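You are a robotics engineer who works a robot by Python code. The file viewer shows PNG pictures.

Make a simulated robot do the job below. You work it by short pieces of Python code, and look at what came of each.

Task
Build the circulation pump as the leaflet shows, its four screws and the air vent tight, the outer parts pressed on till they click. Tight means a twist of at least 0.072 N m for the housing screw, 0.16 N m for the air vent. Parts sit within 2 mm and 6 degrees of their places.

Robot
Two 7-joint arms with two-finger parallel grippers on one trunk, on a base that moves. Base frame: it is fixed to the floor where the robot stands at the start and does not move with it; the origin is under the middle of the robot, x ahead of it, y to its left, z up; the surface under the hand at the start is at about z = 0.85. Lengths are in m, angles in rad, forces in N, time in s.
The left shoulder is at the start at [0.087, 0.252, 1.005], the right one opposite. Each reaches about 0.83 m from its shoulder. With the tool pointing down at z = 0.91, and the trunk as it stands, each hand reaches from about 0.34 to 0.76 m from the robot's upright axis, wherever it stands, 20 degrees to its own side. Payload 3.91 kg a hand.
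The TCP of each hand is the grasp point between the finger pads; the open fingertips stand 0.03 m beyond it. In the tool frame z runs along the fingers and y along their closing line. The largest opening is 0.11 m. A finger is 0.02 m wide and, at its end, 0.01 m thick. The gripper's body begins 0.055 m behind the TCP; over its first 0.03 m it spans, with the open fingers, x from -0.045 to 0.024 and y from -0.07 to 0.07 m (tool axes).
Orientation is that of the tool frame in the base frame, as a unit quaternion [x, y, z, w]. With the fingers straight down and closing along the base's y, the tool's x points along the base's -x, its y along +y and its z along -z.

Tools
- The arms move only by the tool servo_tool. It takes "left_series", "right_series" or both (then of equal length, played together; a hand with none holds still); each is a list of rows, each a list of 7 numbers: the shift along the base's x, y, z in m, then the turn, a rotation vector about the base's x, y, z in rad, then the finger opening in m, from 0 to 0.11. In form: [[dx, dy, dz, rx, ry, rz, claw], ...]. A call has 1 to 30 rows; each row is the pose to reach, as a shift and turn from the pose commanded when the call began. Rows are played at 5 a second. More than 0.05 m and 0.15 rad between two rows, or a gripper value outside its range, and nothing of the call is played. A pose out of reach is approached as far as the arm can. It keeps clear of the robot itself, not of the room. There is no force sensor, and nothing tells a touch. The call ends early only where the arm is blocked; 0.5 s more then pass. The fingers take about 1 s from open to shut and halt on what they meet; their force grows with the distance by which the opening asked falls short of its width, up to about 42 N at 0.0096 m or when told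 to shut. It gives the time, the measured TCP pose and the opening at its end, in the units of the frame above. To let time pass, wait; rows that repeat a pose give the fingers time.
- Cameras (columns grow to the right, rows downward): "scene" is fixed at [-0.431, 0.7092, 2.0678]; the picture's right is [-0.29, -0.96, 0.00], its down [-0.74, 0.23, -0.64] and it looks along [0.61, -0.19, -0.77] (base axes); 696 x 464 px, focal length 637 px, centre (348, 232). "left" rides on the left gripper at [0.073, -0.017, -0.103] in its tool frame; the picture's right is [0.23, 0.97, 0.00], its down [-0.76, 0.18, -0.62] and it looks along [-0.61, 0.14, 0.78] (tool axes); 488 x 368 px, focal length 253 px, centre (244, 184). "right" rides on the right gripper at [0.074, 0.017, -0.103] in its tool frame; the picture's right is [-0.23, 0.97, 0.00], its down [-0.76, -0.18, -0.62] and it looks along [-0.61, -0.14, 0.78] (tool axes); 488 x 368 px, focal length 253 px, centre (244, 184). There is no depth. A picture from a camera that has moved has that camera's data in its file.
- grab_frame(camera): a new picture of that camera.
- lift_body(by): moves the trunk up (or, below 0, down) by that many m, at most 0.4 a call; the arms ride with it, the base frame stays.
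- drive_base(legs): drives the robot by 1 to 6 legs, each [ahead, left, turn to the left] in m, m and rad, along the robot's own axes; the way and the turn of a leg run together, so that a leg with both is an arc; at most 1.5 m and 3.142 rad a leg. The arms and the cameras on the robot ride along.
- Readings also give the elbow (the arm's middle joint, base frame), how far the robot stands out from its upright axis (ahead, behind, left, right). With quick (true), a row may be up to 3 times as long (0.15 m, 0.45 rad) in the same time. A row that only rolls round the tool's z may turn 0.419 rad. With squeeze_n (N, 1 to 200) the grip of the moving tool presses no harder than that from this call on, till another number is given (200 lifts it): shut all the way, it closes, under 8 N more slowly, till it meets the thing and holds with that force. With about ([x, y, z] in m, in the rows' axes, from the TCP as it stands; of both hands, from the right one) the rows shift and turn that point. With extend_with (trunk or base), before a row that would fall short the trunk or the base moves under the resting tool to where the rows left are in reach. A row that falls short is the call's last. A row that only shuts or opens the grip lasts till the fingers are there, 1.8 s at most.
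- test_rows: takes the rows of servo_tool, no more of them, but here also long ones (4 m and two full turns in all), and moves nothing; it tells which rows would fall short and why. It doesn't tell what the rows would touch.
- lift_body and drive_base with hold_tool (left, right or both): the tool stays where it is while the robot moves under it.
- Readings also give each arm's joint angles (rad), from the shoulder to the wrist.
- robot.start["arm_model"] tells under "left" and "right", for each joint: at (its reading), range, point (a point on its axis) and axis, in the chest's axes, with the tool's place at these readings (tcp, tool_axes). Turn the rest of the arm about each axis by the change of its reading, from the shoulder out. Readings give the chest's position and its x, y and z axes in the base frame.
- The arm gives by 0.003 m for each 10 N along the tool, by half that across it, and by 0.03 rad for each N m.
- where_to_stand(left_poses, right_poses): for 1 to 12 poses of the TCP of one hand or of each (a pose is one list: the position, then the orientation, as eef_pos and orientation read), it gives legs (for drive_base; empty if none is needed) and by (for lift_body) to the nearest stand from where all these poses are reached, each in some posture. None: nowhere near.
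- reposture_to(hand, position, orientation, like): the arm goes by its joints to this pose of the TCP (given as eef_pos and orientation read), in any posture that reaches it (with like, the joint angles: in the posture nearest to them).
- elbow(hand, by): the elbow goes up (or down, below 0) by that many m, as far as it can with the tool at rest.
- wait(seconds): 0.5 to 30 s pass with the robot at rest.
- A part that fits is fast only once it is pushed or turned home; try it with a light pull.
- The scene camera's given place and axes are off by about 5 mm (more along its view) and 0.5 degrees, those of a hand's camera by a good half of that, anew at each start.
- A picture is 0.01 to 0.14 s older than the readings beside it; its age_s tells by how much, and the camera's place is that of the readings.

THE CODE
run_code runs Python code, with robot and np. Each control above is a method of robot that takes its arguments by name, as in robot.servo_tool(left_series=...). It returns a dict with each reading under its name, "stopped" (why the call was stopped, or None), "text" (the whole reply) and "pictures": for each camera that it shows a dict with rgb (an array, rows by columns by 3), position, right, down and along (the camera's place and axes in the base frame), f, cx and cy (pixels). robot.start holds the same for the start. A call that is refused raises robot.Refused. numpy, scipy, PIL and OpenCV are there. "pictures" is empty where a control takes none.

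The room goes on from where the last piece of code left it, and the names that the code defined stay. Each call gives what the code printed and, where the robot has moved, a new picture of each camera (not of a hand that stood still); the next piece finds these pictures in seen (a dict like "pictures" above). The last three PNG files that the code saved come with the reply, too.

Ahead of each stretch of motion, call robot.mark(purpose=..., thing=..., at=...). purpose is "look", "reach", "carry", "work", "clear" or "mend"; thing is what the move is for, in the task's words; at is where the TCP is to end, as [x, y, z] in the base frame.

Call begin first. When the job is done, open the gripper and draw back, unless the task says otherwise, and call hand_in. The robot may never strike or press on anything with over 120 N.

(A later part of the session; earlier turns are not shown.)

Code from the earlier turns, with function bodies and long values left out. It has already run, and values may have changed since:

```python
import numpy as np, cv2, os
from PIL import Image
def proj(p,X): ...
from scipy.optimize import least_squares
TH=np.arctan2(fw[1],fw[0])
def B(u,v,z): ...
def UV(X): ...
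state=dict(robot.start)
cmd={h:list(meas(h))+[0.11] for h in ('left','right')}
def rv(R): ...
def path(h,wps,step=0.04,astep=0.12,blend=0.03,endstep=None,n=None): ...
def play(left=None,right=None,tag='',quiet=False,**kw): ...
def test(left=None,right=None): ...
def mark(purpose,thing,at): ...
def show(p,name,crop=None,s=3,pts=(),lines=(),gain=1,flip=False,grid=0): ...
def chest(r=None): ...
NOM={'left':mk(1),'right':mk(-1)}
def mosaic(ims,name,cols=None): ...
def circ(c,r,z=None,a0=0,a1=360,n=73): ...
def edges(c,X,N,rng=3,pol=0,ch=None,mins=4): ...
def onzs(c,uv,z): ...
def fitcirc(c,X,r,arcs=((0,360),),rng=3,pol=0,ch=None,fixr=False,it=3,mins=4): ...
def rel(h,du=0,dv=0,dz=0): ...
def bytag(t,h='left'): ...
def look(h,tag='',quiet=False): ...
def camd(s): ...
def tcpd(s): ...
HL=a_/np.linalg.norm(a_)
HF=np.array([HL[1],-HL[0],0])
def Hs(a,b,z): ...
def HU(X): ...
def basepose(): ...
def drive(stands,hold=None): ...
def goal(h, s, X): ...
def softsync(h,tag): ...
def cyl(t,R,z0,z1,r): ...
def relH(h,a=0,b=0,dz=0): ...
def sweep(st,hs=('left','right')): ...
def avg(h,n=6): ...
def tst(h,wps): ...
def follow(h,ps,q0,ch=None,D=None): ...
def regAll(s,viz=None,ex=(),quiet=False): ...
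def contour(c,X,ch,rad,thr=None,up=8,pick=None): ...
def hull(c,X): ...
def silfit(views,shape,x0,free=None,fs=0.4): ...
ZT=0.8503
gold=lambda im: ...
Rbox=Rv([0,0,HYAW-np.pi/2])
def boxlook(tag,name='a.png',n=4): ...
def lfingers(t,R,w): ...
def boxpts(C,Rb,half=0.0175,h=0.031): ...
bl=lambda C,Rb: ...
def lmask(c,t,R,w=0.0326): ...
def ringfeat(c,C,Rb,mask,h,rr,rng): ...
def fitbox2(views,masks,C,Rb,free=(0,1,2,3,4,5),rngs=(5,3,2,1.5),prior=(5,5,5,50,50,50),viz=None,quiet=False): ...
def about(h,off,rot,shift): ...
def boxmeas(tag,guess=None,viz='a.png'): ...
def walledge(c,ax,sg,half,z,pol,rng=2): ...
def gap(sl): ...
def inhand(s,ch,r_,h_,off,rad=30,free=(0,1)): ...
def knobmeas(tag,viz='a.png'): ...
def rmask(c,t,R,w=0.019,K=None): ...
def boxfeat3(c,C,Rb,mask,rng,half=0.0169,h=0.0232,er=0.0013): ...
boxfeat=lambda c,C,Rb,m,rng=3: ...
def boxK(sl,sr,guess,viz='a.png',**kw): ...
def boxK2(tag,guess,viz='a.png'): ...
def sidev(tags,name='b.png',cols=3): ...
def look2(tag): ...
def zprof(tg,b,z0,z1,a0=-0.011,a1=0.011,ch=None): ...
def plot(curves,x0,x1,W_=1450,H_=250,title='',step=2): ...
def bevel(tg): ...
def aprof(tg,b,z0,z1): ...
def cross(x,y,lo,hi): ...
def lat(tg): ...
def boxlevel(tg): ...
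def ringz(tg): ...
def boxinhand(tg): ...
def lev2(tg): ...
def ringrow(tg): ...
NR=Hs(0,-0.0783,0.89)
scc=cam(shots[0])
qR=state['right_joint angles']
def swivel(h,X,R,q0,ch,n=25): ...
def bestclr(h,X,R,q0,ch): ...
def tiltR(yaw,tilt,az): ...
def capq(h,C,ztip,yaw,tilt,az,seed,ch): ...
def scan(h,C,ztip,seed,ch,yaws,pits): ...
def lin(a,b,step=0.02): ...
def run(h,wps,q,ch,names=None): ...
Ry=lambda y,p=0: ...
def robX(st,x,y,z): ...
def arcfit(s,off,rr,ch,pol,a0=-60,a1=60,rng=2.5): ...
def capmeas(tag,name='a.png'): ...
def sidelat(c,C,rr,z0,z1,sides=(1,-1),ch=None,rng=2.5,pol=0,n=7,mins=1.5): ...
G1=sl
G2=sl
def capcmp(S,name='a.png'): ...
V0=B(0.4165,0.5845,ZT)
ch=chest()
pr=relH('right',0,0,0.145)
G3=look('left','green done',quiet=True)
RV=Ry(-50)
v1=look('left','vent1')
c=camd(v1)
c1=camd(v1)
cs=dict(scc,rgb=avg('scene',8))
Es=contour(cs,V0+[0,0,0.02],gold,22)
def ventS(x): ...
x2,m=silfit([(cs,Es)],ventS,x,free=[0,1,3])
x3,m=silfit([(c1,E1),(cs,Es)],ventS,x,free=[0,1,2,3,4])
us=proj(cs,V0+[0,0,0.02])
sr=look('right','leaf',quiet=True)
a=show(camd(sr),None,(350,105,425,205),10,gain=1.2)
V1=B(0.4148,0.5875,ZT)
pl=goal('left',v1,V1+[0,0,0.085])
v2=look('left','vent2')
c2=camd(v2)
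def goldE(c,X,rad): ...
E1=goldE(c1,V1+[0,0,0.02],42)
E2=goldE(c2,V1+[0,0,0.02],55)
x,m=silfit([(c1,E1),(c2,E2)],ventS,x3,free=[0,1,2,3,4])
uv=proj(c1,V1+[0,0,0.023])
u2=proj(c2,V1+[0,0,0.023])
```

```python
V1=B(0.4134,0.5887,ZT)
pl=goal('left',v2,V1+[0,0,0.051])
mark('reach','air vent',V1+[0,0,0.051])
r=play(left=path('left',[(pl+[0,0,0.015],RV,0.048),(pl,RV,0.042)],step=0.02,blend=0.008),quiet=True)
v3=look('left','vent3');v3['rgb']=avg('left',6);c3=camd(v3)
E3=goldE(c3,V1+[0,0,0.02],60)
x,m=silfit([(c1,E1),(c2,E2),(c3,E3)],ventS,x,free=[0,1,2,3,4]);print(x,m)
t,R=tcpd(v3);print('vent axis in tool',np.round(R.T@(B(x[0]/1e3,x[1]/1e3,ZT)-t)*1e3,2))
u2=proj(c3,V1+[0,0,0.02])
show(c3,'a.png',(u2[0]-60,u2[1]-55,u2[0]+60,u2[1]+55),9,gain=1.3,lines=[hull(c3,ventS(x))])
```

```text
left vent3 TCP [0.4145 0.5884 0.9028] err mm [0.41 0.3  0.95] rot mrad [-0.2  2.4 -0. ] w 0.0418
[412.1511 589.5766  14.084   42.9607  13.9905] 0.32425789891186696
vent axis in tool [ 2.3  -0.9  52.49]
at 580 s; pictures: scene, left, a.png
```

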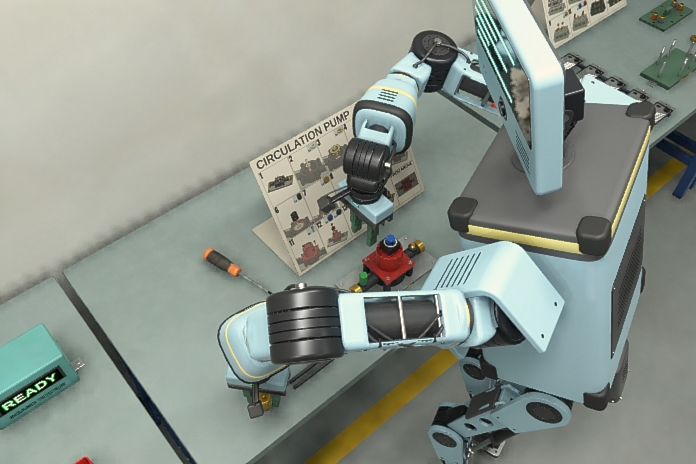

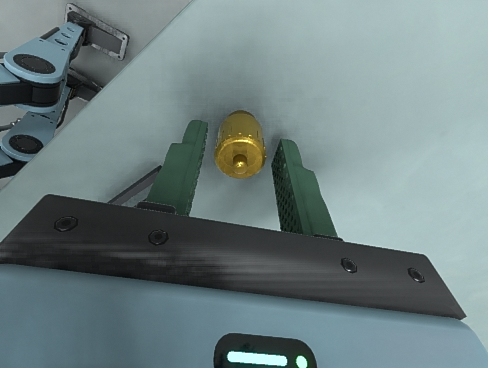

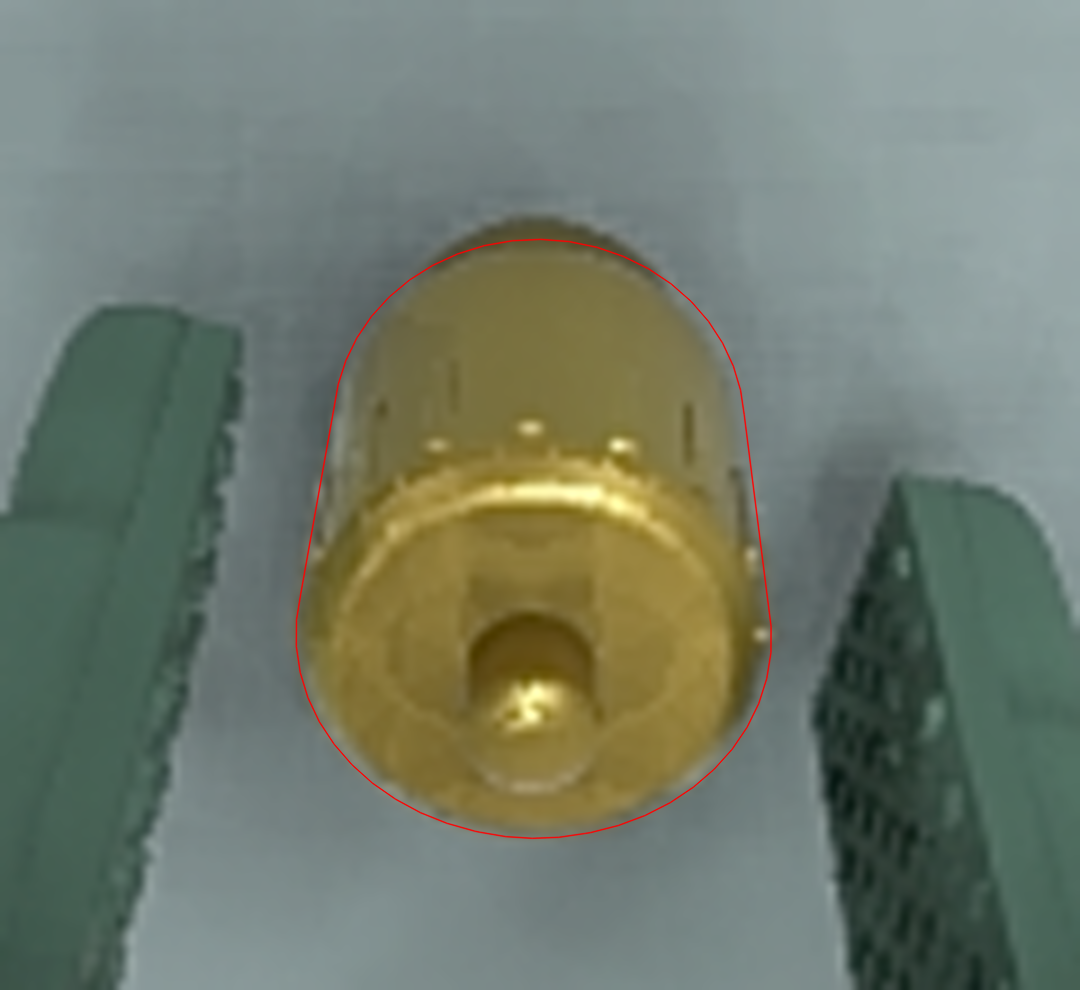

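```python
pl=cmd['left'][0]+R@np.array([0.0015,-0.0009,0.0])
mark('reach','air vent',pl)
r=play(left=[(pl,RV,0.038),(pl,RV,0.0)],squeeze_n=20)
v4=look('left','vent grip');v4['rgb']=avg('left',6);c4=camd(v4)
u2=proj(c4,V1+[0,0,0.02])
show(c4,'a.png',(u2[0]-60,u2[1]-55,u2[0]+60,u2[1]+55),9,gain=1.3,lines=[hull(c4,ventS(x))])
```

```text
left t 581.3 uvz [0.4131 0.5889 0.9022] err mm [0.7  0.26 0.36] rot err [0.0004 0.0019 0.0024] w 0.0271 q [-0.527, 2.351, -0.012, 1.937, -1.206, 0.532, 2.431]
left vent grip TCP [0.4128 0.5894 0.9024] err mm [0.4  0.72 0.54] rot mrad [-0.4  1.7  1.8] w 0.0271
at 581 s; pictures: scene, left, a.png
```

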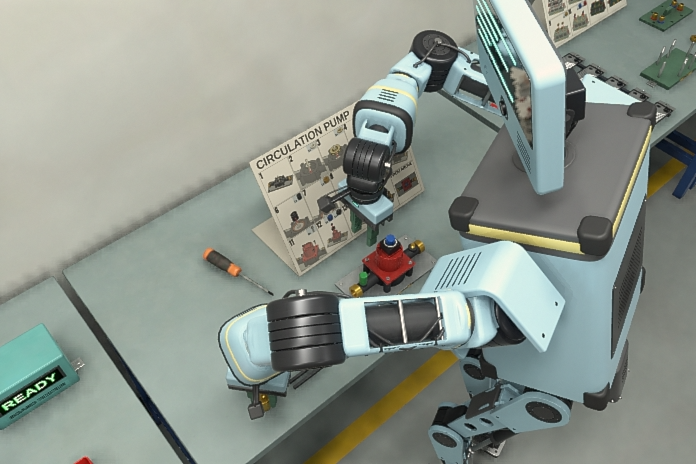

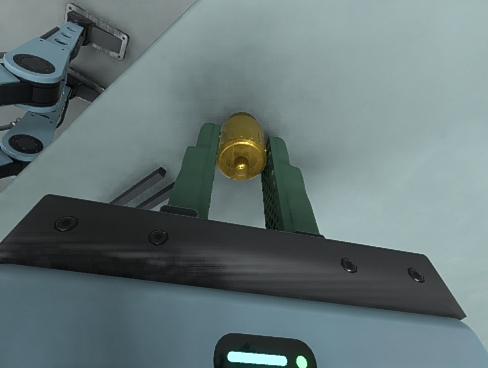

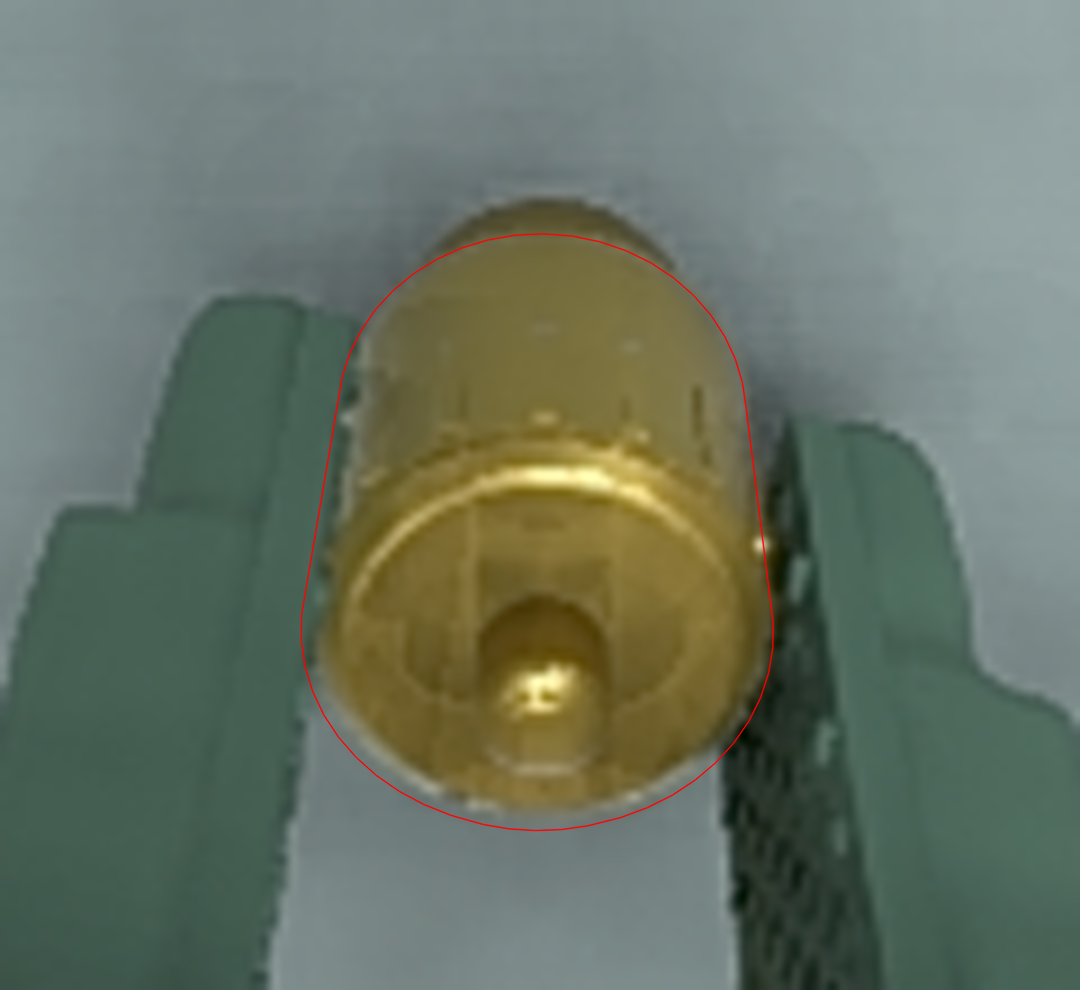

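```python
X0,h0=basepose();stG=(*UV(X0)[:2],np.degrees(h0-TH));print(stG)
pc=robX(stG,0.30,0.32,1.075)
mark('carry','air vent',pc)
r=play(left=path('left',[(rel('left',0,0,0.05),None,None),(pc,Ry(-45),None)],step=0.04,blend=0.03))
v5=look('left','vent up')
for sb in ((0.165,0.40),(0.165,0.39)): sweep((sb[0],sb[1],np.radians(-90)))
print(state['right_joint angles'],UV(cmd['right'][0]))
```

```text
(np.float64(0.1982467769341332), np.float64(0.05024893466759297), np.float64(19.730555643179947))
left t 583.5 uvz [0.3742 0.4528 1.0752] err mm [1.58 0.05 0.2 ] rot err [0.0004 0.002  0.0006] w 0.0271 q [0.124, 2.374, 0.086, 2.44, -1.091, 0.902, 2.824]
left vent up TCP [0.3729 0.453  1.0752] err mm [0.33 0.29 0.21] rot mrad [0.1 1.7 0.9] w 0.0271
left
[[0.374 0.414 0.45  0.48  0.504 0.521 0.53  0.531 0.523 0.507 0.484]
 [0.453 0.436 0.411 0.38  0.344 0.304 0.262 0.218 0.176 0.135 0.098]
 [0.321 0.283 0.245 0.21  0.186 0.173 0.165 0.164 0.171 0.184 0.204]
 [0.295 0.233 0.187 0.194 0.205 0.22  0.237 0.257 0.279 0.302 0.325]]
right
[[0.491 0.491 0.485 0.471 0.452 0.428 0.399 0.366 0.331 0.296 0.26 ]
 [0.256 0.221 0.185 0.152 0.122 0.096 0.075 0.06  0.052 0.05  0.055]
 [0.179 0.203 0.208 0.22  0.235 0.25  0.272 0.299 0.33  0.365 0.401]
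 [0.295 0.233 0.187 0.194 0.205 0.22  0.237 0.257 0.279 0.302 0.325]]
left
[[0.374 0.415 0.451 0.483 0.507 0.524 0.533 0.533 0.525 0.508 0.484]
 [0.453 0.435 0.409 0.378 0.34  0.299 0.256 0.211 0.167 0.126 0.088]
 [0.321 0.282 0.243 0.207 0.183 0.17  0.163 0.162 0.169 0.183 0.204]
 [0.295 0.234 0.189 0.196 0.208 0.222 0.24  0.26  0.281 0.303 0.325]]
right
[[0.491 0.492 0.486 0.474 0.455 0.43  0.401 0.368 0.333 0.297 0.26 ]
 [0.256 0.22  0.184 0.149 0.118 0.091 0.069 0.053 0.043 0.041 0.045]
 [0.179 0.202 0.207 0.218 0.233 0.248 0.27  0.297 0.329 0.364 0.401]
 [0.295 0.234 0.189 0.196 0.208 0.222 0.24  0.26  0.281 0.303 0.325]]
[2.096, -0.024, -1.592, 1.702, -1.356, 1.518, 0.508] [0.4885 0.2554 1.0825]
at 583 s; pictures: scene, left
```

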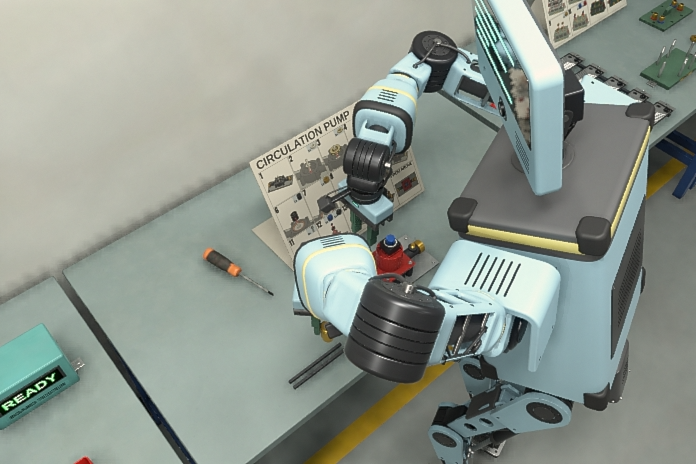

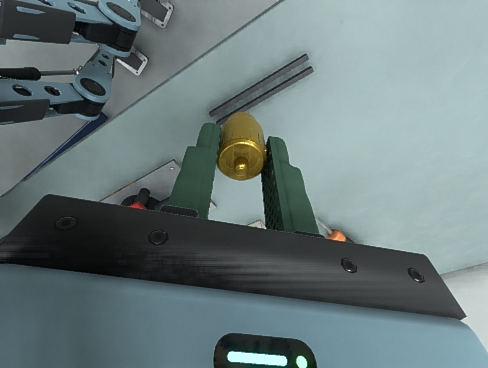

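```python
mark('carry','air vent',np.r_[NR[:2],1.075])
r=drive([(0.165,0.40,np.radians(-90))])
sl=softsync('left','B2');sr=softsync('right','B2')
print(state['left_joint angles'],state['right_joint angles'],state['chest position'])
print({k:state[k] for k in state if 'allow' in k or 'out' in k})
```

```text
legs [[-0.267  0.313 -1.915]]
stopped None stand [0.1601 0.4016 0.    ] -88.78765075459796 t 588.5
left [0.4855 0.106  1.076 ] err [-0.8 -2.4  1. ] [-1.8 -0.9 -2.7]
right [0.2624 0.0587 1.0846] err [ 0.1 -2.4  2.1] [-2.1  1.9 -6.3]
left B2 TCP [0.4861 0.1058 1.075 ] err mm [-0.16 -2.52 -0.  ] rot mrad [-0.9 -1.1 -2.8] w 0.0271
right B2 TCP [0.2621 0.0585 1.0841] err mm [-0.25 -2.6   1.56] rot mrad [ 0.5  2.4 -5.8] w 0.0358
[0.122, 2.374, 0.086, 2.44, -1.091, 0.902, 2.824] [2.096, -0.024, -1.592, 1.702, -1.356, 1.518, 0.508] [-0.0083, 0.4159, 1.2187]
{'stands out': [0.43, 0.28, 0.56, 0.309], "left joints allow a turn about the tool's z of": [5.934, -0.349], 'right hand out of reach, approached as far as the arm can': "row 1 (row 1: the arm would meet the robot's body; short by 0.036 m and 0.0 rad)", "right joints allow a turn about the tool's z of": [2.618, -3.491]}
at 588 s; pictures: scene, right, left
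```

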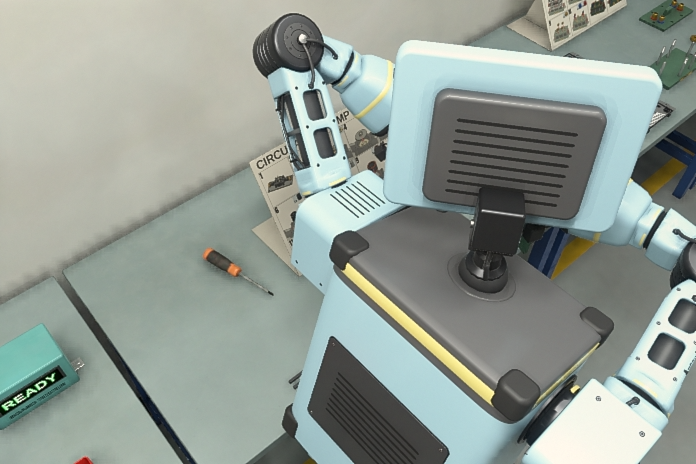

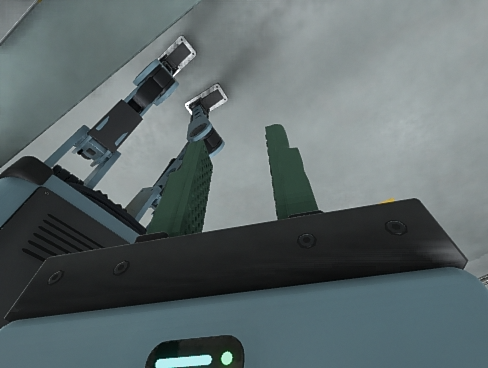

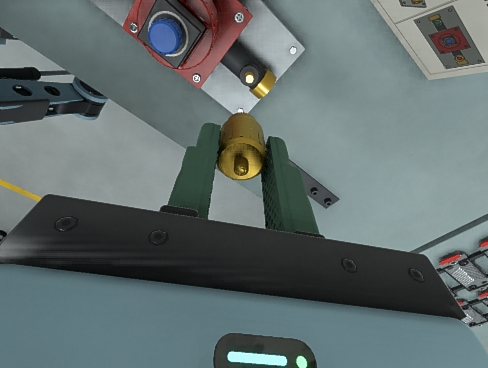

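```python
sl['rgb']=avg('left',6);t,R=sl['_t'],sl['_R'];offV=np.array([0.001,0,0.052])
exV=lambda t,R:[boxpts(Hs(0,0,.948),Rbox,h=0.04),cyl(t+R@offV,np.eye(3),0,0.05,0.015)]
regAll(sl,ex=exV(t,R),viz=True)
c=camd(sl);uv=proj(c,NR)
show(c,'b.png',(uv[0]-40,uv[1]-30,uv[0]+40,uv[1]+30),14,gain=1.5,lines=[circ(NR,0.0095),circ(NR+[0,0,0.009],0.005)])
qR=np.array(state['right_joint angles']);ch=chest()
for yw,pit,cu,cv,cz in ((190,-70,0.30,0.065,1.0),(180,-72,0.30,0.09,1.0),(170,-72,0.30,0.12,1.0),(205,-72,0.32,0.02,1.0),(180,-80,0.29,0.09,0.98)):
    Rr=Ry(yw,pit);X=B(cu,cv,cz)-Rr@NOM['right'][0]
    d=Rr.T@(NR+[0,0,0.01]-B(cu,cv,cz));px=244+253*(d@[-0.23,0.97,0])/(d@[-0.61,-0.14,0.78]);py=184+253*(d@[-0.76,-0.18,-0.62])/(d@[-0.61,-0.14,0.78])
    print(yw,pit,'TCP',UV(X),'px',round(px),round(py))
    run('right',[('side',X,Rr)],qR,ch);print('  ',tst('right',[(X,Rr)]))
```

```text
reg B2 d [ 0.41  0.29 -0.66] [ 0.31 -0.3   0.47] sd [0.31 0.27 0.35] inl 80 / 116 med 0.27 TCP H [  -2.45  -70.   1074.33] tilt [    1.7    -1.3 -2681.7]
Traceback (most recent call last):
  File "code318", line 3, in <module>
    regAll(sl,ex=exV(t,R),viz=True)
    ~~~~~~^^^^^^^^^^^^^^^^^^^^^^^^^
  File "code168", line 4, in regAll
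    return register(s,M=M,viz=viz,extra=ex,quiet=quiet)
  File "code26", line 52, in register
    Image.fromarray(a).save(viz)
    ~~~~~~~~~~~~~~~~~~~~~~~^^^^^
ValueError: unknown file extension:
at 588 s; pictures: none, as the robot has not moved
```

```python
regAll(sl,ex=exV(t,R),viz='a.png')
c=camd(sl);uv=proj(c,NR)
show(c,'b.png',(uv[0]-40,uv[1]-30,uv[0]+40,uv[1]+30),14,gain=1.5,lines=[circ(NR,0.0095),circ(NR+[0,0,0.009],0.005)])
qR=np.array(state['right_joint angles']);ch=chest()
for yw,pit,cu,cv,cz in ((190,-70,0.30,0.065,1.0),(180,-72,0.30,0.09,1.0),(170,-72,0.30,0.12,1.0),(205,-72,0.32,0.02,1.0),(180,-80,0.29,0.09,0.98)):
    Rr=Ry(yw,pit);X=B(cu,cv,cz)-Rr@NOM['right'][0]
    d=Rr.T@(NR+[0,0,0.01]-B(cu,cv,cz));px=244+253*(d@[-0.23,0.97,0])/(d@[-0.61,-0.14,0.78]);py=184+253*(d@[-0.76,-0.18,-0.62])/(d@[-0.61,-0.14,0.78])
    print(yw,pit,'TCP',UV(X),'px',round(px),round(py))
    run('right',[('side',X,Rr)],qR,ch);print('  ',tst('right',[(X,Rr)]))
```

```text
reg B2 d [ 0.41  0.29 -0.66] [ 0.31 -0.3   0.47] sd [0.31 0.27 0.35] inl 80 / 116 med 0.27 TCP H [  -2.45  -70.   1074.33] tilt [    1.7    -1.3 -2681.7]
190 -70 TCP [0.3676 0.0942 0.8957] px 254 31
  side      [ 1.62  0.05 -2.09  1.64 -1.79 -0.14 -0.1 ] e 0.0001 margin 0.4 clr 0.226 end [ 0.225 17.     0.599] elbow [-0.07  0.04  1.11]
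   every row is in reach
180 -72 TCP [0.3752 0.107  0.8983] px 245 48
  side      [ 1.24  0.16 -1.72  1.74 -2.75  0.23  0.53] e 0.0 margin 0.11 clr 0.219 end [ 0.218 17.     0.59 ] elbow [-0.11  0.09  1.01]
   every row is in reach
170 -72 TCP [0.3771 0.1237 0.8983] px 241 48
  side      [ 0.85  0.15 -1.43  1.84 -2.84  0.5   0.28] e 0.0001 margin 0.02 clr 0.217 end [ 0.216 17.     0.589] elbow [-0.11  0.18  0.93]
   every row is in reach
205 -72 TCP [0.381  0.0672 0.8983] px 257 47
  side      [ 1.13  0.03 -1.36  1.31 -1.17  0.8  -1.31] e 0.0001 margin 0.4 clr 0.214 end [ 0.215 17.     0.587] elbow [-0.07  0.11  0.99]
   every row is in reach
180 -80 TCP [0.3787 0.107  0.8897] px 247 59
  side      [ 1.12  0.17 -1.67  1.66 -2.84  0.06  0.5 ] e 0.0 margin 0.02 clr 0.214 end [ 0.215 17.     0.589] elbow [-0.11  0.12  0.98]
   every row is in reach
at 588 s; pictures: scene, a.png, b.png
```

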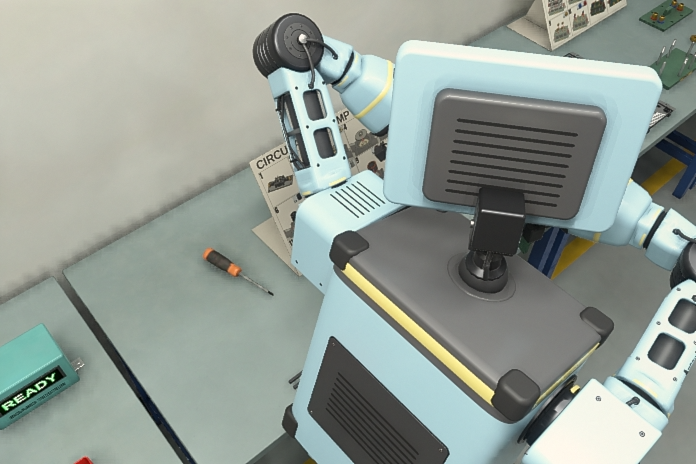

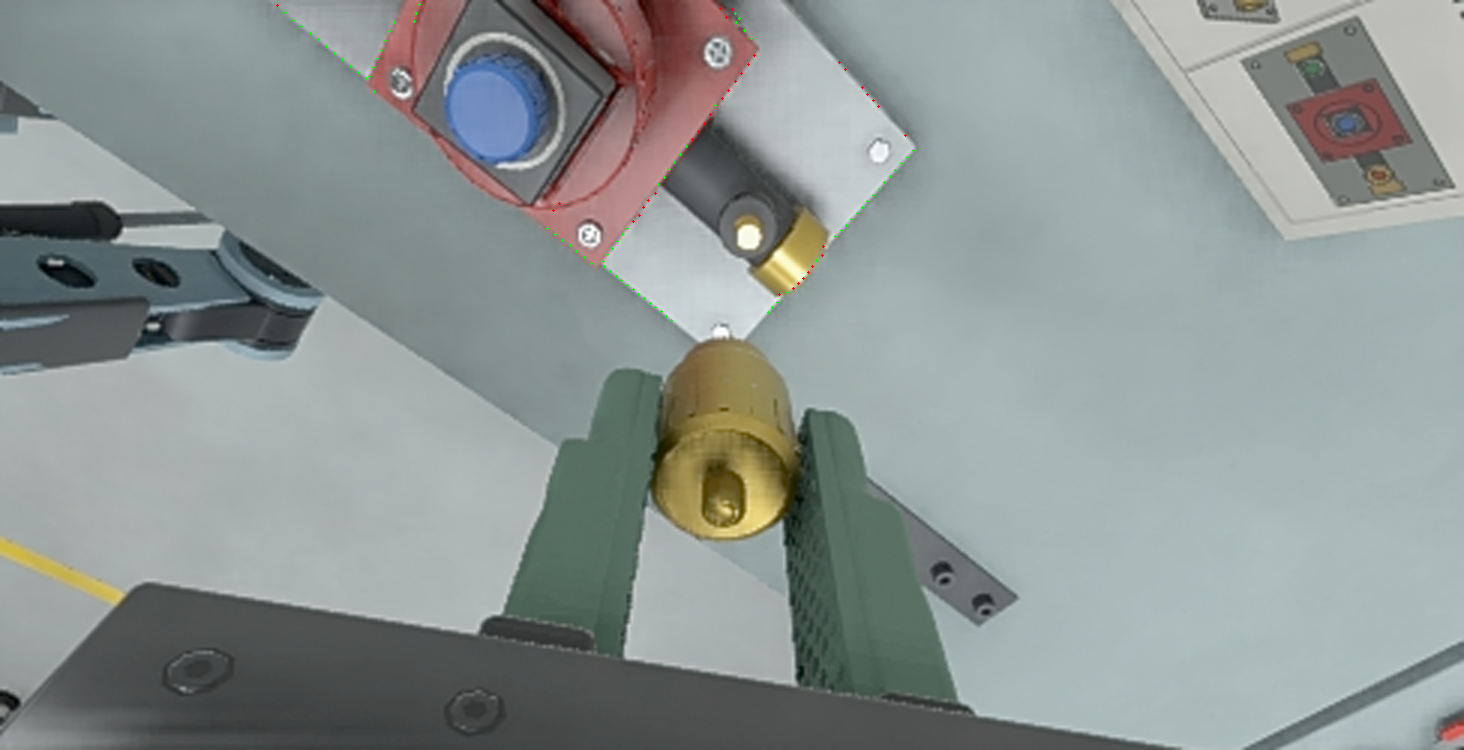

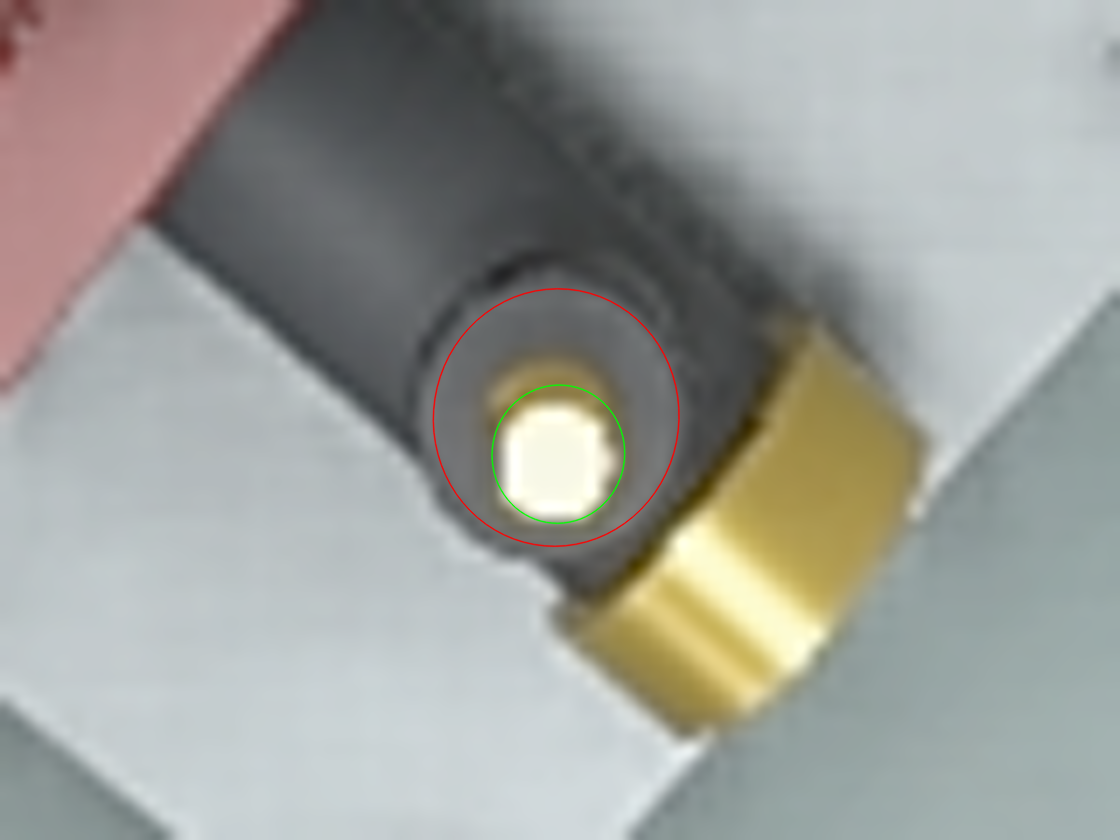

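```python
RS=Ry(205,-75);XS=B(0.318,0.02,1.012)-RS@NOM['right'][0];print(UV(XS))
RV2=Ry(-160);TV=NR+[0,0,0.024]-RV2@offV
pl=goal('left',sl,TV)
L_=path('left',[(pl+[0,0,0.05],RV2,None),(pl,RV2,None)],step=0.02,blend=0.02,n=14)
R_=path('right',[(B(0.335,0.055,0.99),Ry(195,-52),0.03),(XS,RS,0.03)],step=0.04,astep=0.13,blend=0.05)
n=max(len(L_),len(R_));L_=path('left',[(pl+[0,0,0.05],RV2,None),(pl,RV2,None)],step=0.02,blend=0.02,n=n);R_+= [R_[-1]]*(n-len(R_))
test(left=L_,right=R_)
print(follow('left',L_,state['left_joint angles']),follow('right',R_,state['right_joint angles']))
lo=min((X+R__@np.array([-0.045,sg*0.07,-0.07]))[2] for X,R__,_ in R_ for sg in (1,-1));print('lowest body',lo,min((X+R__@np.array([-0.01,0,0.03]))[2] for X,R__,_ in R_))
```

```text
[0.3837 0.0694 0.9143]
every row is in reach
(array([-0.28,  2.55,  0.  ,  2.41, -1.45,  0.49,  2.98]), np.float64(0.0011), np.float64(0.02), np.float64(0.146)) (array([ 1.12,  0.03, -1.33,  1.34, -1.14,  0.8 , -1.33]), np.float64(0.0002), np.float64(0.39), np.float64(0.215))
lowest body 0.8889967610963622 0.8969222605062275
at 588 s; pictures: scene
```

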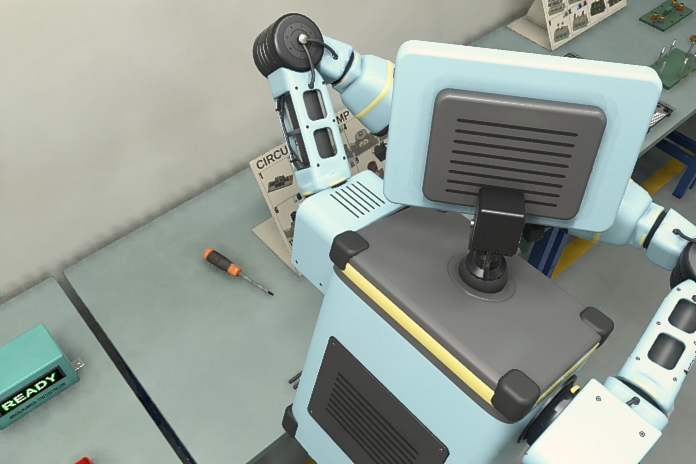

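```python
RV2=Ry(-168);TV=NR+[0,0,0.024]-RV2@offV;pl=goal('left',sl,TV)
L_=path('left',[(pl+[0,0,0.05],RV2,None),(pl,RV2,None)],step=0.02,blend=0.02,n=n)
mark('carry','air vent',TV)
r=play(left=L_,right=R_)
def ventlook(tag,name='a.png',off=None):
    off=offV if off is None else off
    sl,sr=look('left',tag,quiet=True),look('right',tag,quiet=True);sl['rgb']=avg('left',6);sr['rgb']=avg('right',6);t,R=sl['_t'],sl['_R']
    try: regAll(sl,ex=exV(t,R))
    except Exception as e: print('left reg failed',e)
    t,R=tcpd(sl)
    try: regAll(sr,ex=exV(t,R)+lfingers(t,R,sl['w'])[:2],quiet=True,viz='c.png')
    except Exception as e: print('right reg failed',e)
    K=t+R@off;print('vent bottom H',np.round(HU(K)*1e3,2),'ez',round((t-cmd['left'][0])[2]*1e3,2),'roll err mrad',round(rv(R@cmd['left'][1].T)[2]*1e3,1),'w',sl['w'],'q7',state['left_joint angles'][6])
    ims=[]
    for c_,hw,k in ((camd(sl),42,9),(camd(sr),42,9)):
        uv=proj(c_,NR+[0,0,0.025]);ims.append(show(c_,None,(uv[0]-hw,uv[1]-hw,uv[0]+hw,uv[1]+hw),k,gain=1.5,lines=[circ(K,0.009),circ(K+[0,0,0.014],0.0138),circ(NR,0.0095),circ(NR+[0,0,0.009],0.005),circ(K+[0,0,0.041],0.0138)]))
    mosaic(ims,name);return sl,sr,K
sl,sr,K=ventlook('vent over')
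```

```text
left t 591.6 uvz [0.4893 0.1023 0.9681] err mm [1.68 2.47 1.43] rot err [ 0.0013  0.0025 -0.0017] w 0.0271 q [-0.311, 2.302, 0.138, 2.412, -1.564, 0.75, 2.883]
right t 591.6 uvz [0.383  0.0728 0.9134] err mm [-0.78  3.39 -0.95] rot err [ 0.0045 -0.001   0.0006] w 0.03 q [1.098, 0.028, -1.319, 1.337, -1.152, 0.81, -1.326]
reg vent over d [-0.19 -0.87  0.7 ] [-0.84 -0.02 -0.03] sd [0.16 0.13 0.42] inl 57 / 83 med 0.17 TCP H [  0.21 -74.87 967.6 ] tilt [   -1.8     2.6 -2933.8]
vent bottom H [  1.11 -74.56 915.6 ] ez 0.93 roll err mrad -1.6 w 0.0271 q7 2.883
at 592 s; pictures: scene, right, left, c.png, a.png
```

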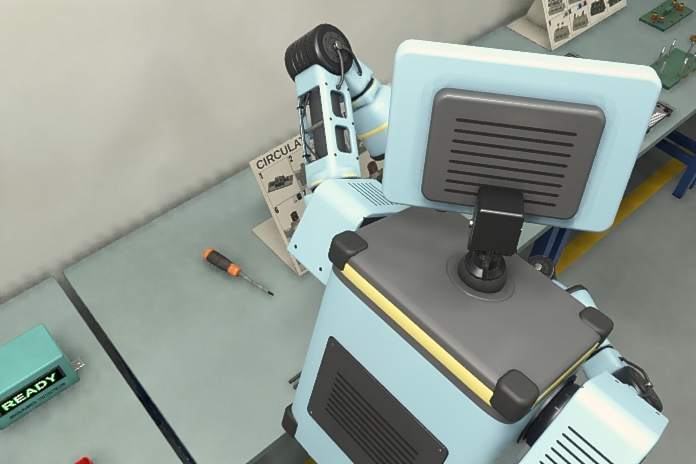

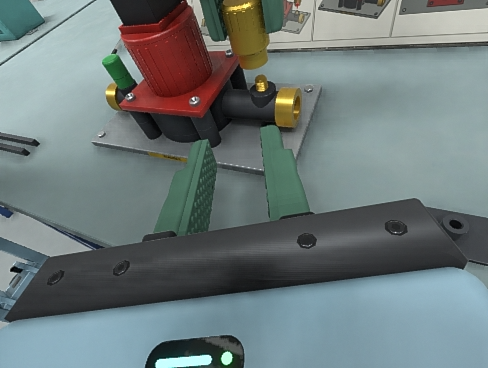

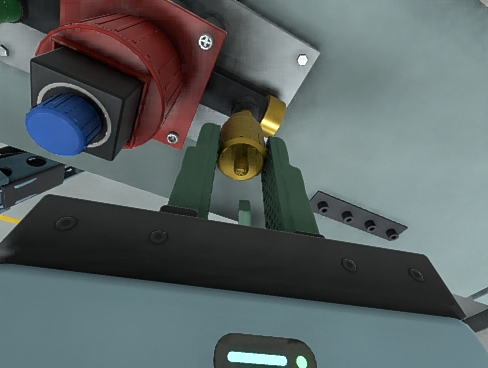

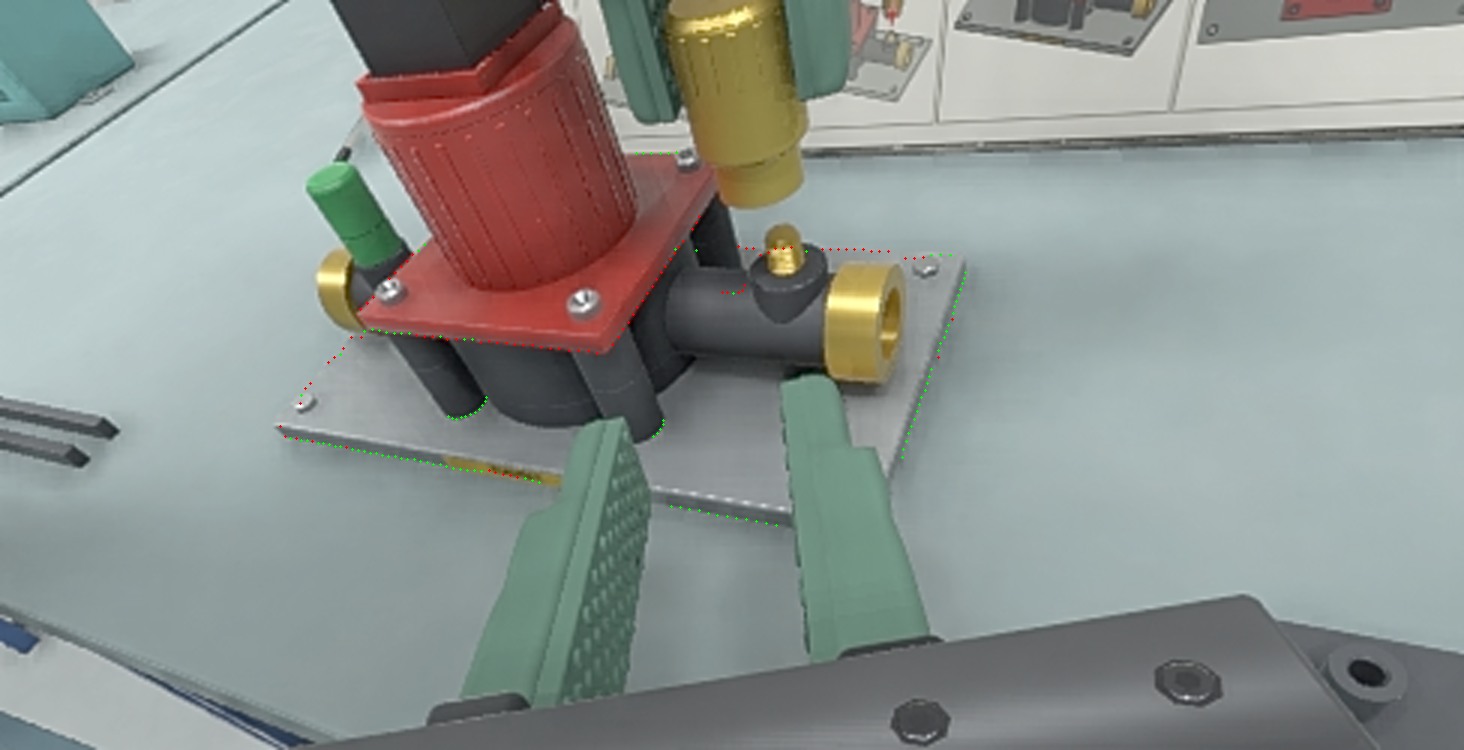

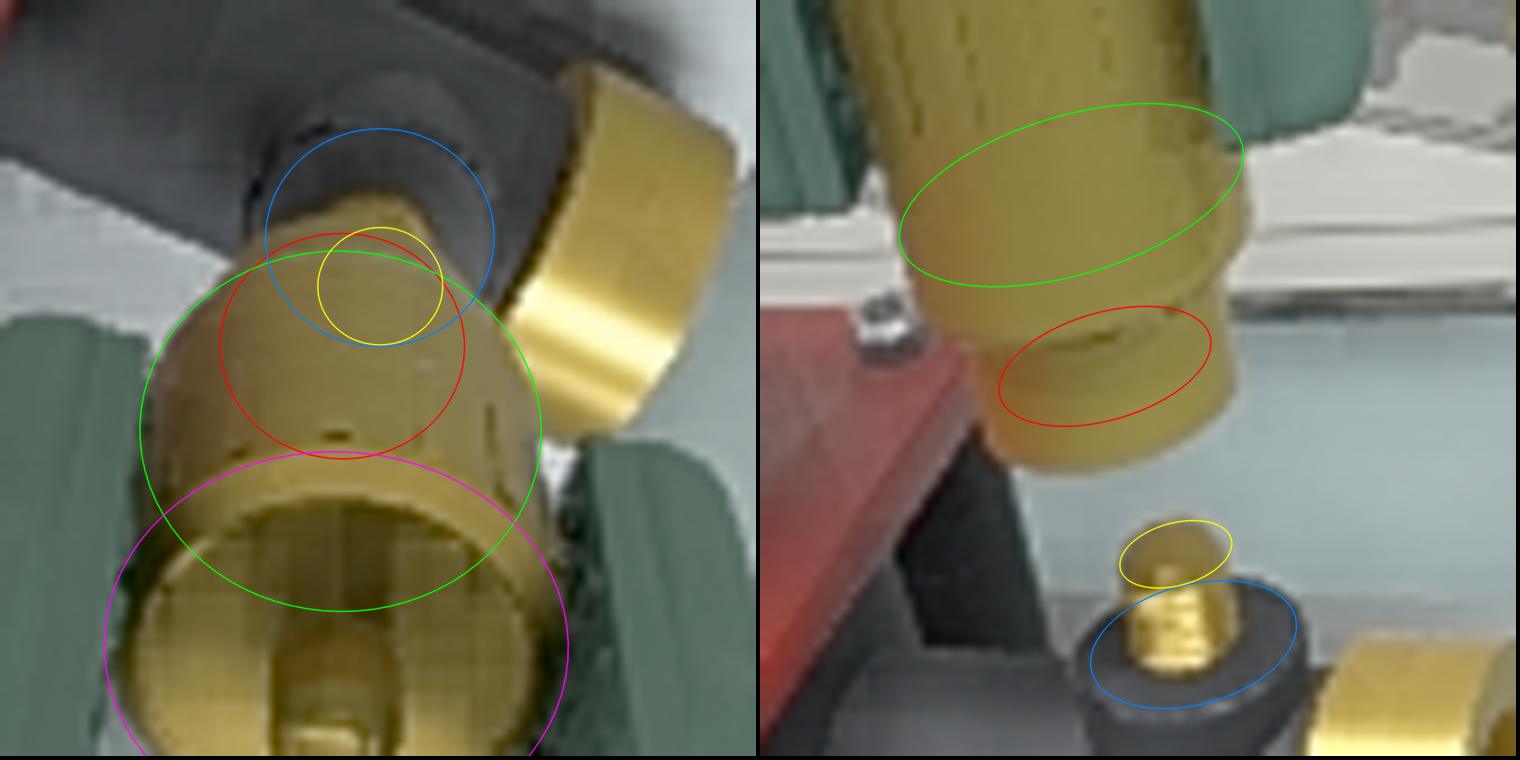

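```python
gold_w=[1.5,1.0,-2.5]
def rimE(c,C,rr,half=70,rng=3,pol=0,ch=None,near=True,n=29,mins=1.5):
    v=c['position']-C;a0=np.arctan2(v[1],v[0])+(0 if near else np.pi);a=a0+np.radians(np.linspace(-half,half,n));N=np.c_[np.cos(a),np.sin(a),a*0]
    return edges(c,C+rr*N,N,rng,pol,ch,mins)
def rimres(c,E,C,rr):
    Q=onzs(c,E,C[2]);return (np.linalg.norm(Q[:,:2]-C[:2],axis=1)-rr)*1e3
def footfit(sl,sr,C,rr=0.0105,hl=35,fixr=False):
    cl,cr=camd(sl),camd(sr);C=C.copy()
    for it in range(4):
        El=rimE(cl,C,rr,hl,3 if it<2 else 1.5,-1,gold_w);Er=rimE(cr,C,rr,75,3.5 if it<2 else 1.5,-1,gold_w)
        s_,nn=sidelat(cr,C,rr,C[2]+0.001,C[2]+0.006,ch=gold_w,pol=-1,rng=3);nv=HF*nn[0]+HL*nn[1];C0=C.copy()
        def res(y):
            X=y[:3]/1e3;r_=rr if fixr else y[3]/1e3;d=(X-C0)@nv*1e3
            e=[(s_[0]-d-r_*1e3),(s_[1]-d+r_*1e3)];e=[k*2 for k in e if np.isfinite(k)]
            return np.r_[rimres(cl,El,X,r_),rimres(cr,Er,X,r_)*0.6,e]
        f=least_squares(res,np.r_[C*1e3,rr*1e3],loss='cauchy',f_scale=0.25);C=f.x[:3]/1e3;rr=rr if fixr else f.x[3]/1e3
    return C,rr,np.median(np.abs(f.fun)),El,Er
C,rr,m,El,Er=footfit(sl,sr,K-[0,0,0.002])
t,R=tcpd(sl);print('foot',np.round(HU(C)*1e3,2),round(rr*1e3,2),m,'in tool',np.round(R.T@(C-t)*1e3,2))
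cr=camd(sr);cl=camd(sl)
print('R boss',sidelat(cr,NR,0.0105,0.884,0.889),'nipple',sidelat(cr,NR,0.005,0.892,0.897,ch=gold_w,pol=-1))
print('R body',sidelat(cr,C,0.0135,C[2]+0.012,C[2]+0.018,ch=gold_w,pol=-1),'upper',sidelat(cr,C,0.0135,C[2]+0.03,C[2]+0.036,ch=gold_w,pol=-1))
ims=[]
for c_,E in ((cl,El),(cr,Er)):
    uv=proj(c_,NR+[0,0,0.012]);ims.append(show(c_,None,(uv[0]-27,uv[1]-27,uv[0]+27,uv[1]+27),14,gain=1.6,lines=[circ(C,rr),E,circ(NR,0.0105),circ(NR,0.005),circ(NR+[0,0,0.0095],0.004)]))
mosaic(ims,'a.png')
```

```text
foot [  1.01 -74.47 912.62] 10.73 0.07110193983997856 in tool [ 0.93 -0.11 54.98]
R boss (array([  9.71, -10.33]), array([-0.433,  0.901])) nipple (array([ 4.85, -4.2 ]), array([-0.433,  0.901]))
R body (array([ 13.47, -13.37]), array([-0.448,  0.894])) upper (array([ 13.93, -11.92]), array([-0.448,  0.894]))
at 592 s; pictures: a.png
```

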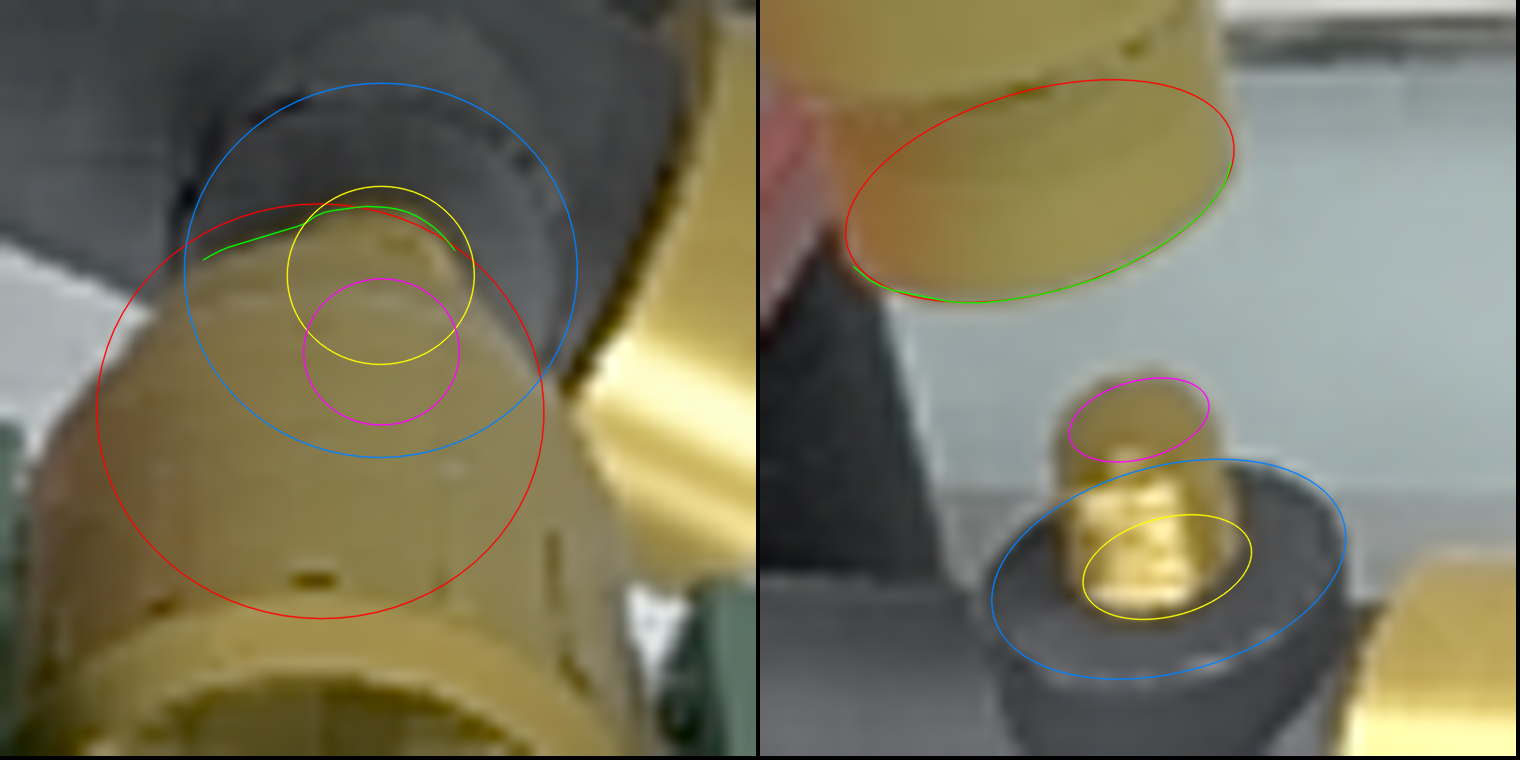

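```python
t4,R4=tcpd(v4);c4=camd(v4)
o0=np.array([0.0003,0,0.054])
E4=rimE(c4,t4+R4@o0,0.0105,30,3,-1,gold_w)
E4b=rimE(c4,t4+R4@o0,0.0105,30,3,1,None)
print(np.round(E4[::7],2),np.round(E4b[::7],2))
def footfit2(sl,sr,C,rr=0.0105,El=None,fixr=False):
    cl,cr=camd(sl),camd(sr);C=C.copy()
    for it in range(4):
        Er=rimE(cr,C,rr,75,3.5 if it<2 else 1.5,-1,gold_w)
        s_,nn=sidelat(cr,C,rr,C[2]+0.001,C[2]+0.006,ch=gold_w,pol=-1,rng=3);nv=HF*nn[0]+HL*nn[1];C0=C.copy()
        def res(y):
            X=y[:3]/1e3;r_=rr if fixr else y[3]/1e3;d=(X-C0)@nv*1e3
            e=[(s_[0]-d-r_*1e3),(s_[1]-d+r_*1e3)];e=[k*2 for k in e if np.isfinite(k)]
            return np.r_[rimres(cl,El,X,r_),rimres(cr,Er,X,r_)*0.6,e]
        f=least_squares(res,np.r_[C*1e3,rr*1e3],loss='cauchy',f_scale=0.25);C=f.x[:3]/1e3;rr=rr if fixr else f.x[3]/1e3
    return C,rr,np.median(np.abs(f.fun)),Er
for E in (E4,E4b):
    C,rr,m,Er=footfit2(sl,sr,C,El=E);print('foot',np.round(HU(C)*1e3,2),round(rr*1e3,2),m,'in tool',np.round(R.T@(C-t)*1e3,2))
# nipple from the high left view and the side view
b2=bytag('B2','left');cb=camd(b2)
for z in (0.899,0.900,0.901):
    X,r_,m,E=fitcirc(cb,np.r_[NR[:2],z],0.004,ch=[1,1,1],pol=-1,rng=2);print(z,np.round(HU(X)*1e3,2),r_,m)
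for z in (0.889,0.890,0.891):
    X,r_,m,E=fitcirc(cr,np.r_[NR[:2],z],0.0105,rng=1.5);print('boss R',z,np.round(HU(X)*1e3,2),r_,m)
print(sidelat(cr,NR,0.005,0.895,0.8985,ch=[1,1,1],pol=1),sidelat(cr,NR,0.005,0.895,0.8985))
```

```text
[[249.81 114.36]
 [246.08 112.92]
 [242.1  112.26]
 [238.13 112.87]
 [234.35 114.09]] [[249.92 114.16]
 [246.15 112.65]
 [242.1  112.03]
 [238.07 112.62]
 [234.21 113.82]]
foot [ -0.32 -75.11 913.38] 10.64 0.01980869921457077 in tool [-0.52  0.23 54.22]
foot [ -0.17 -75.03 913.29] 10.65 0.02156106014892887 in tool [-0.34  0.18 54.31]
0.899 [ -0.63 -78.47 899.  ] 0.004177609525948083 0.07749206920435511
0.9 [ -0.42 -78.27 900.  ] 0.0041625384324472945 0.07727745648273676
0.901 [ -0.22 -78.07 901.  ] 0.004147467421707699 0.07706209260686415
boss R 0.889 [  0.57 -77.45 889.  ] 0.011004742259035357 0.18576419621890194
boss R 0.89 [ -0.82 -78.13 890.  ] 0.010914335169820048 0.1837932654533067
boss R 0.891 [ -2.2 -78.8 891. ] 0.01082390554720848 0.18204561965023092
(array([ 5.34, -4.31]), array([-0.433,  0.901])) (array([ 5.21, -4.3 ]), array([-0.433,  0.901]))
at 592 s; pictures: none, as the robot has not moved
```

```python
offV=np.array([-0.0004,0.0002,0.0543]);NRc=Hs(-0.0004,-0.0781,0.890)
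tgt=relH('left',-0.0002,-0.0031,-0.0100)
mark('carry','air vent',tgt)
r=play(left=path('left',[(tgt,None,None)],step=0.004),quiet=True)
def vfit(sl,sr):
    t,R=tcpd(sl);C,rr,m,Er=footfit2(sl,sr,t+R@offV,rr=0.01064,El=E4,fixr=True);cr=camd(sr)
    print('foot',np.round(HU(C)*1e3,2),round(m,2),'in tool',np.round(R.T@(C-t)*1e3,2),'foot lat',sidelat(cr,np.r_[NRc[:2],C[2]],0.0106,C[2]+0.001,C[2]+0.006,ch=gold_w,pol=-1,rng=3)[0],'nip',sidelat(cr,NRc,0.005,0.892,0.896,ch=gold_w,pol=-1)[0]);return C
sl,sr,K=ventlook('vent over2');C=vfit(sl,sr)
```

```text
reg vent over2 d [-0.35  0.28  0.41] [-0.07  0.14 -0.1 ] sd [0.15 0.12 0.34] inl 68 / 85 med 0.11 TCP H [ -2.01 -78.15 957.71] tilt [   -2.8     2.7 -2933.9]
vent bottom H [ -2.47 -78.34 903.41] ez 1.05 roll err mrad -1.8 w 0.0271 q7 2.906
foot [ -1.93 -78.35 904.93] 0.09 in tool [ 0.12  0.31 52.78] foot lat [ 10.88 -10.17] nip [ 5.17 -4.55]
at 593 s; pictures: scene, left, c.png, a.png
```

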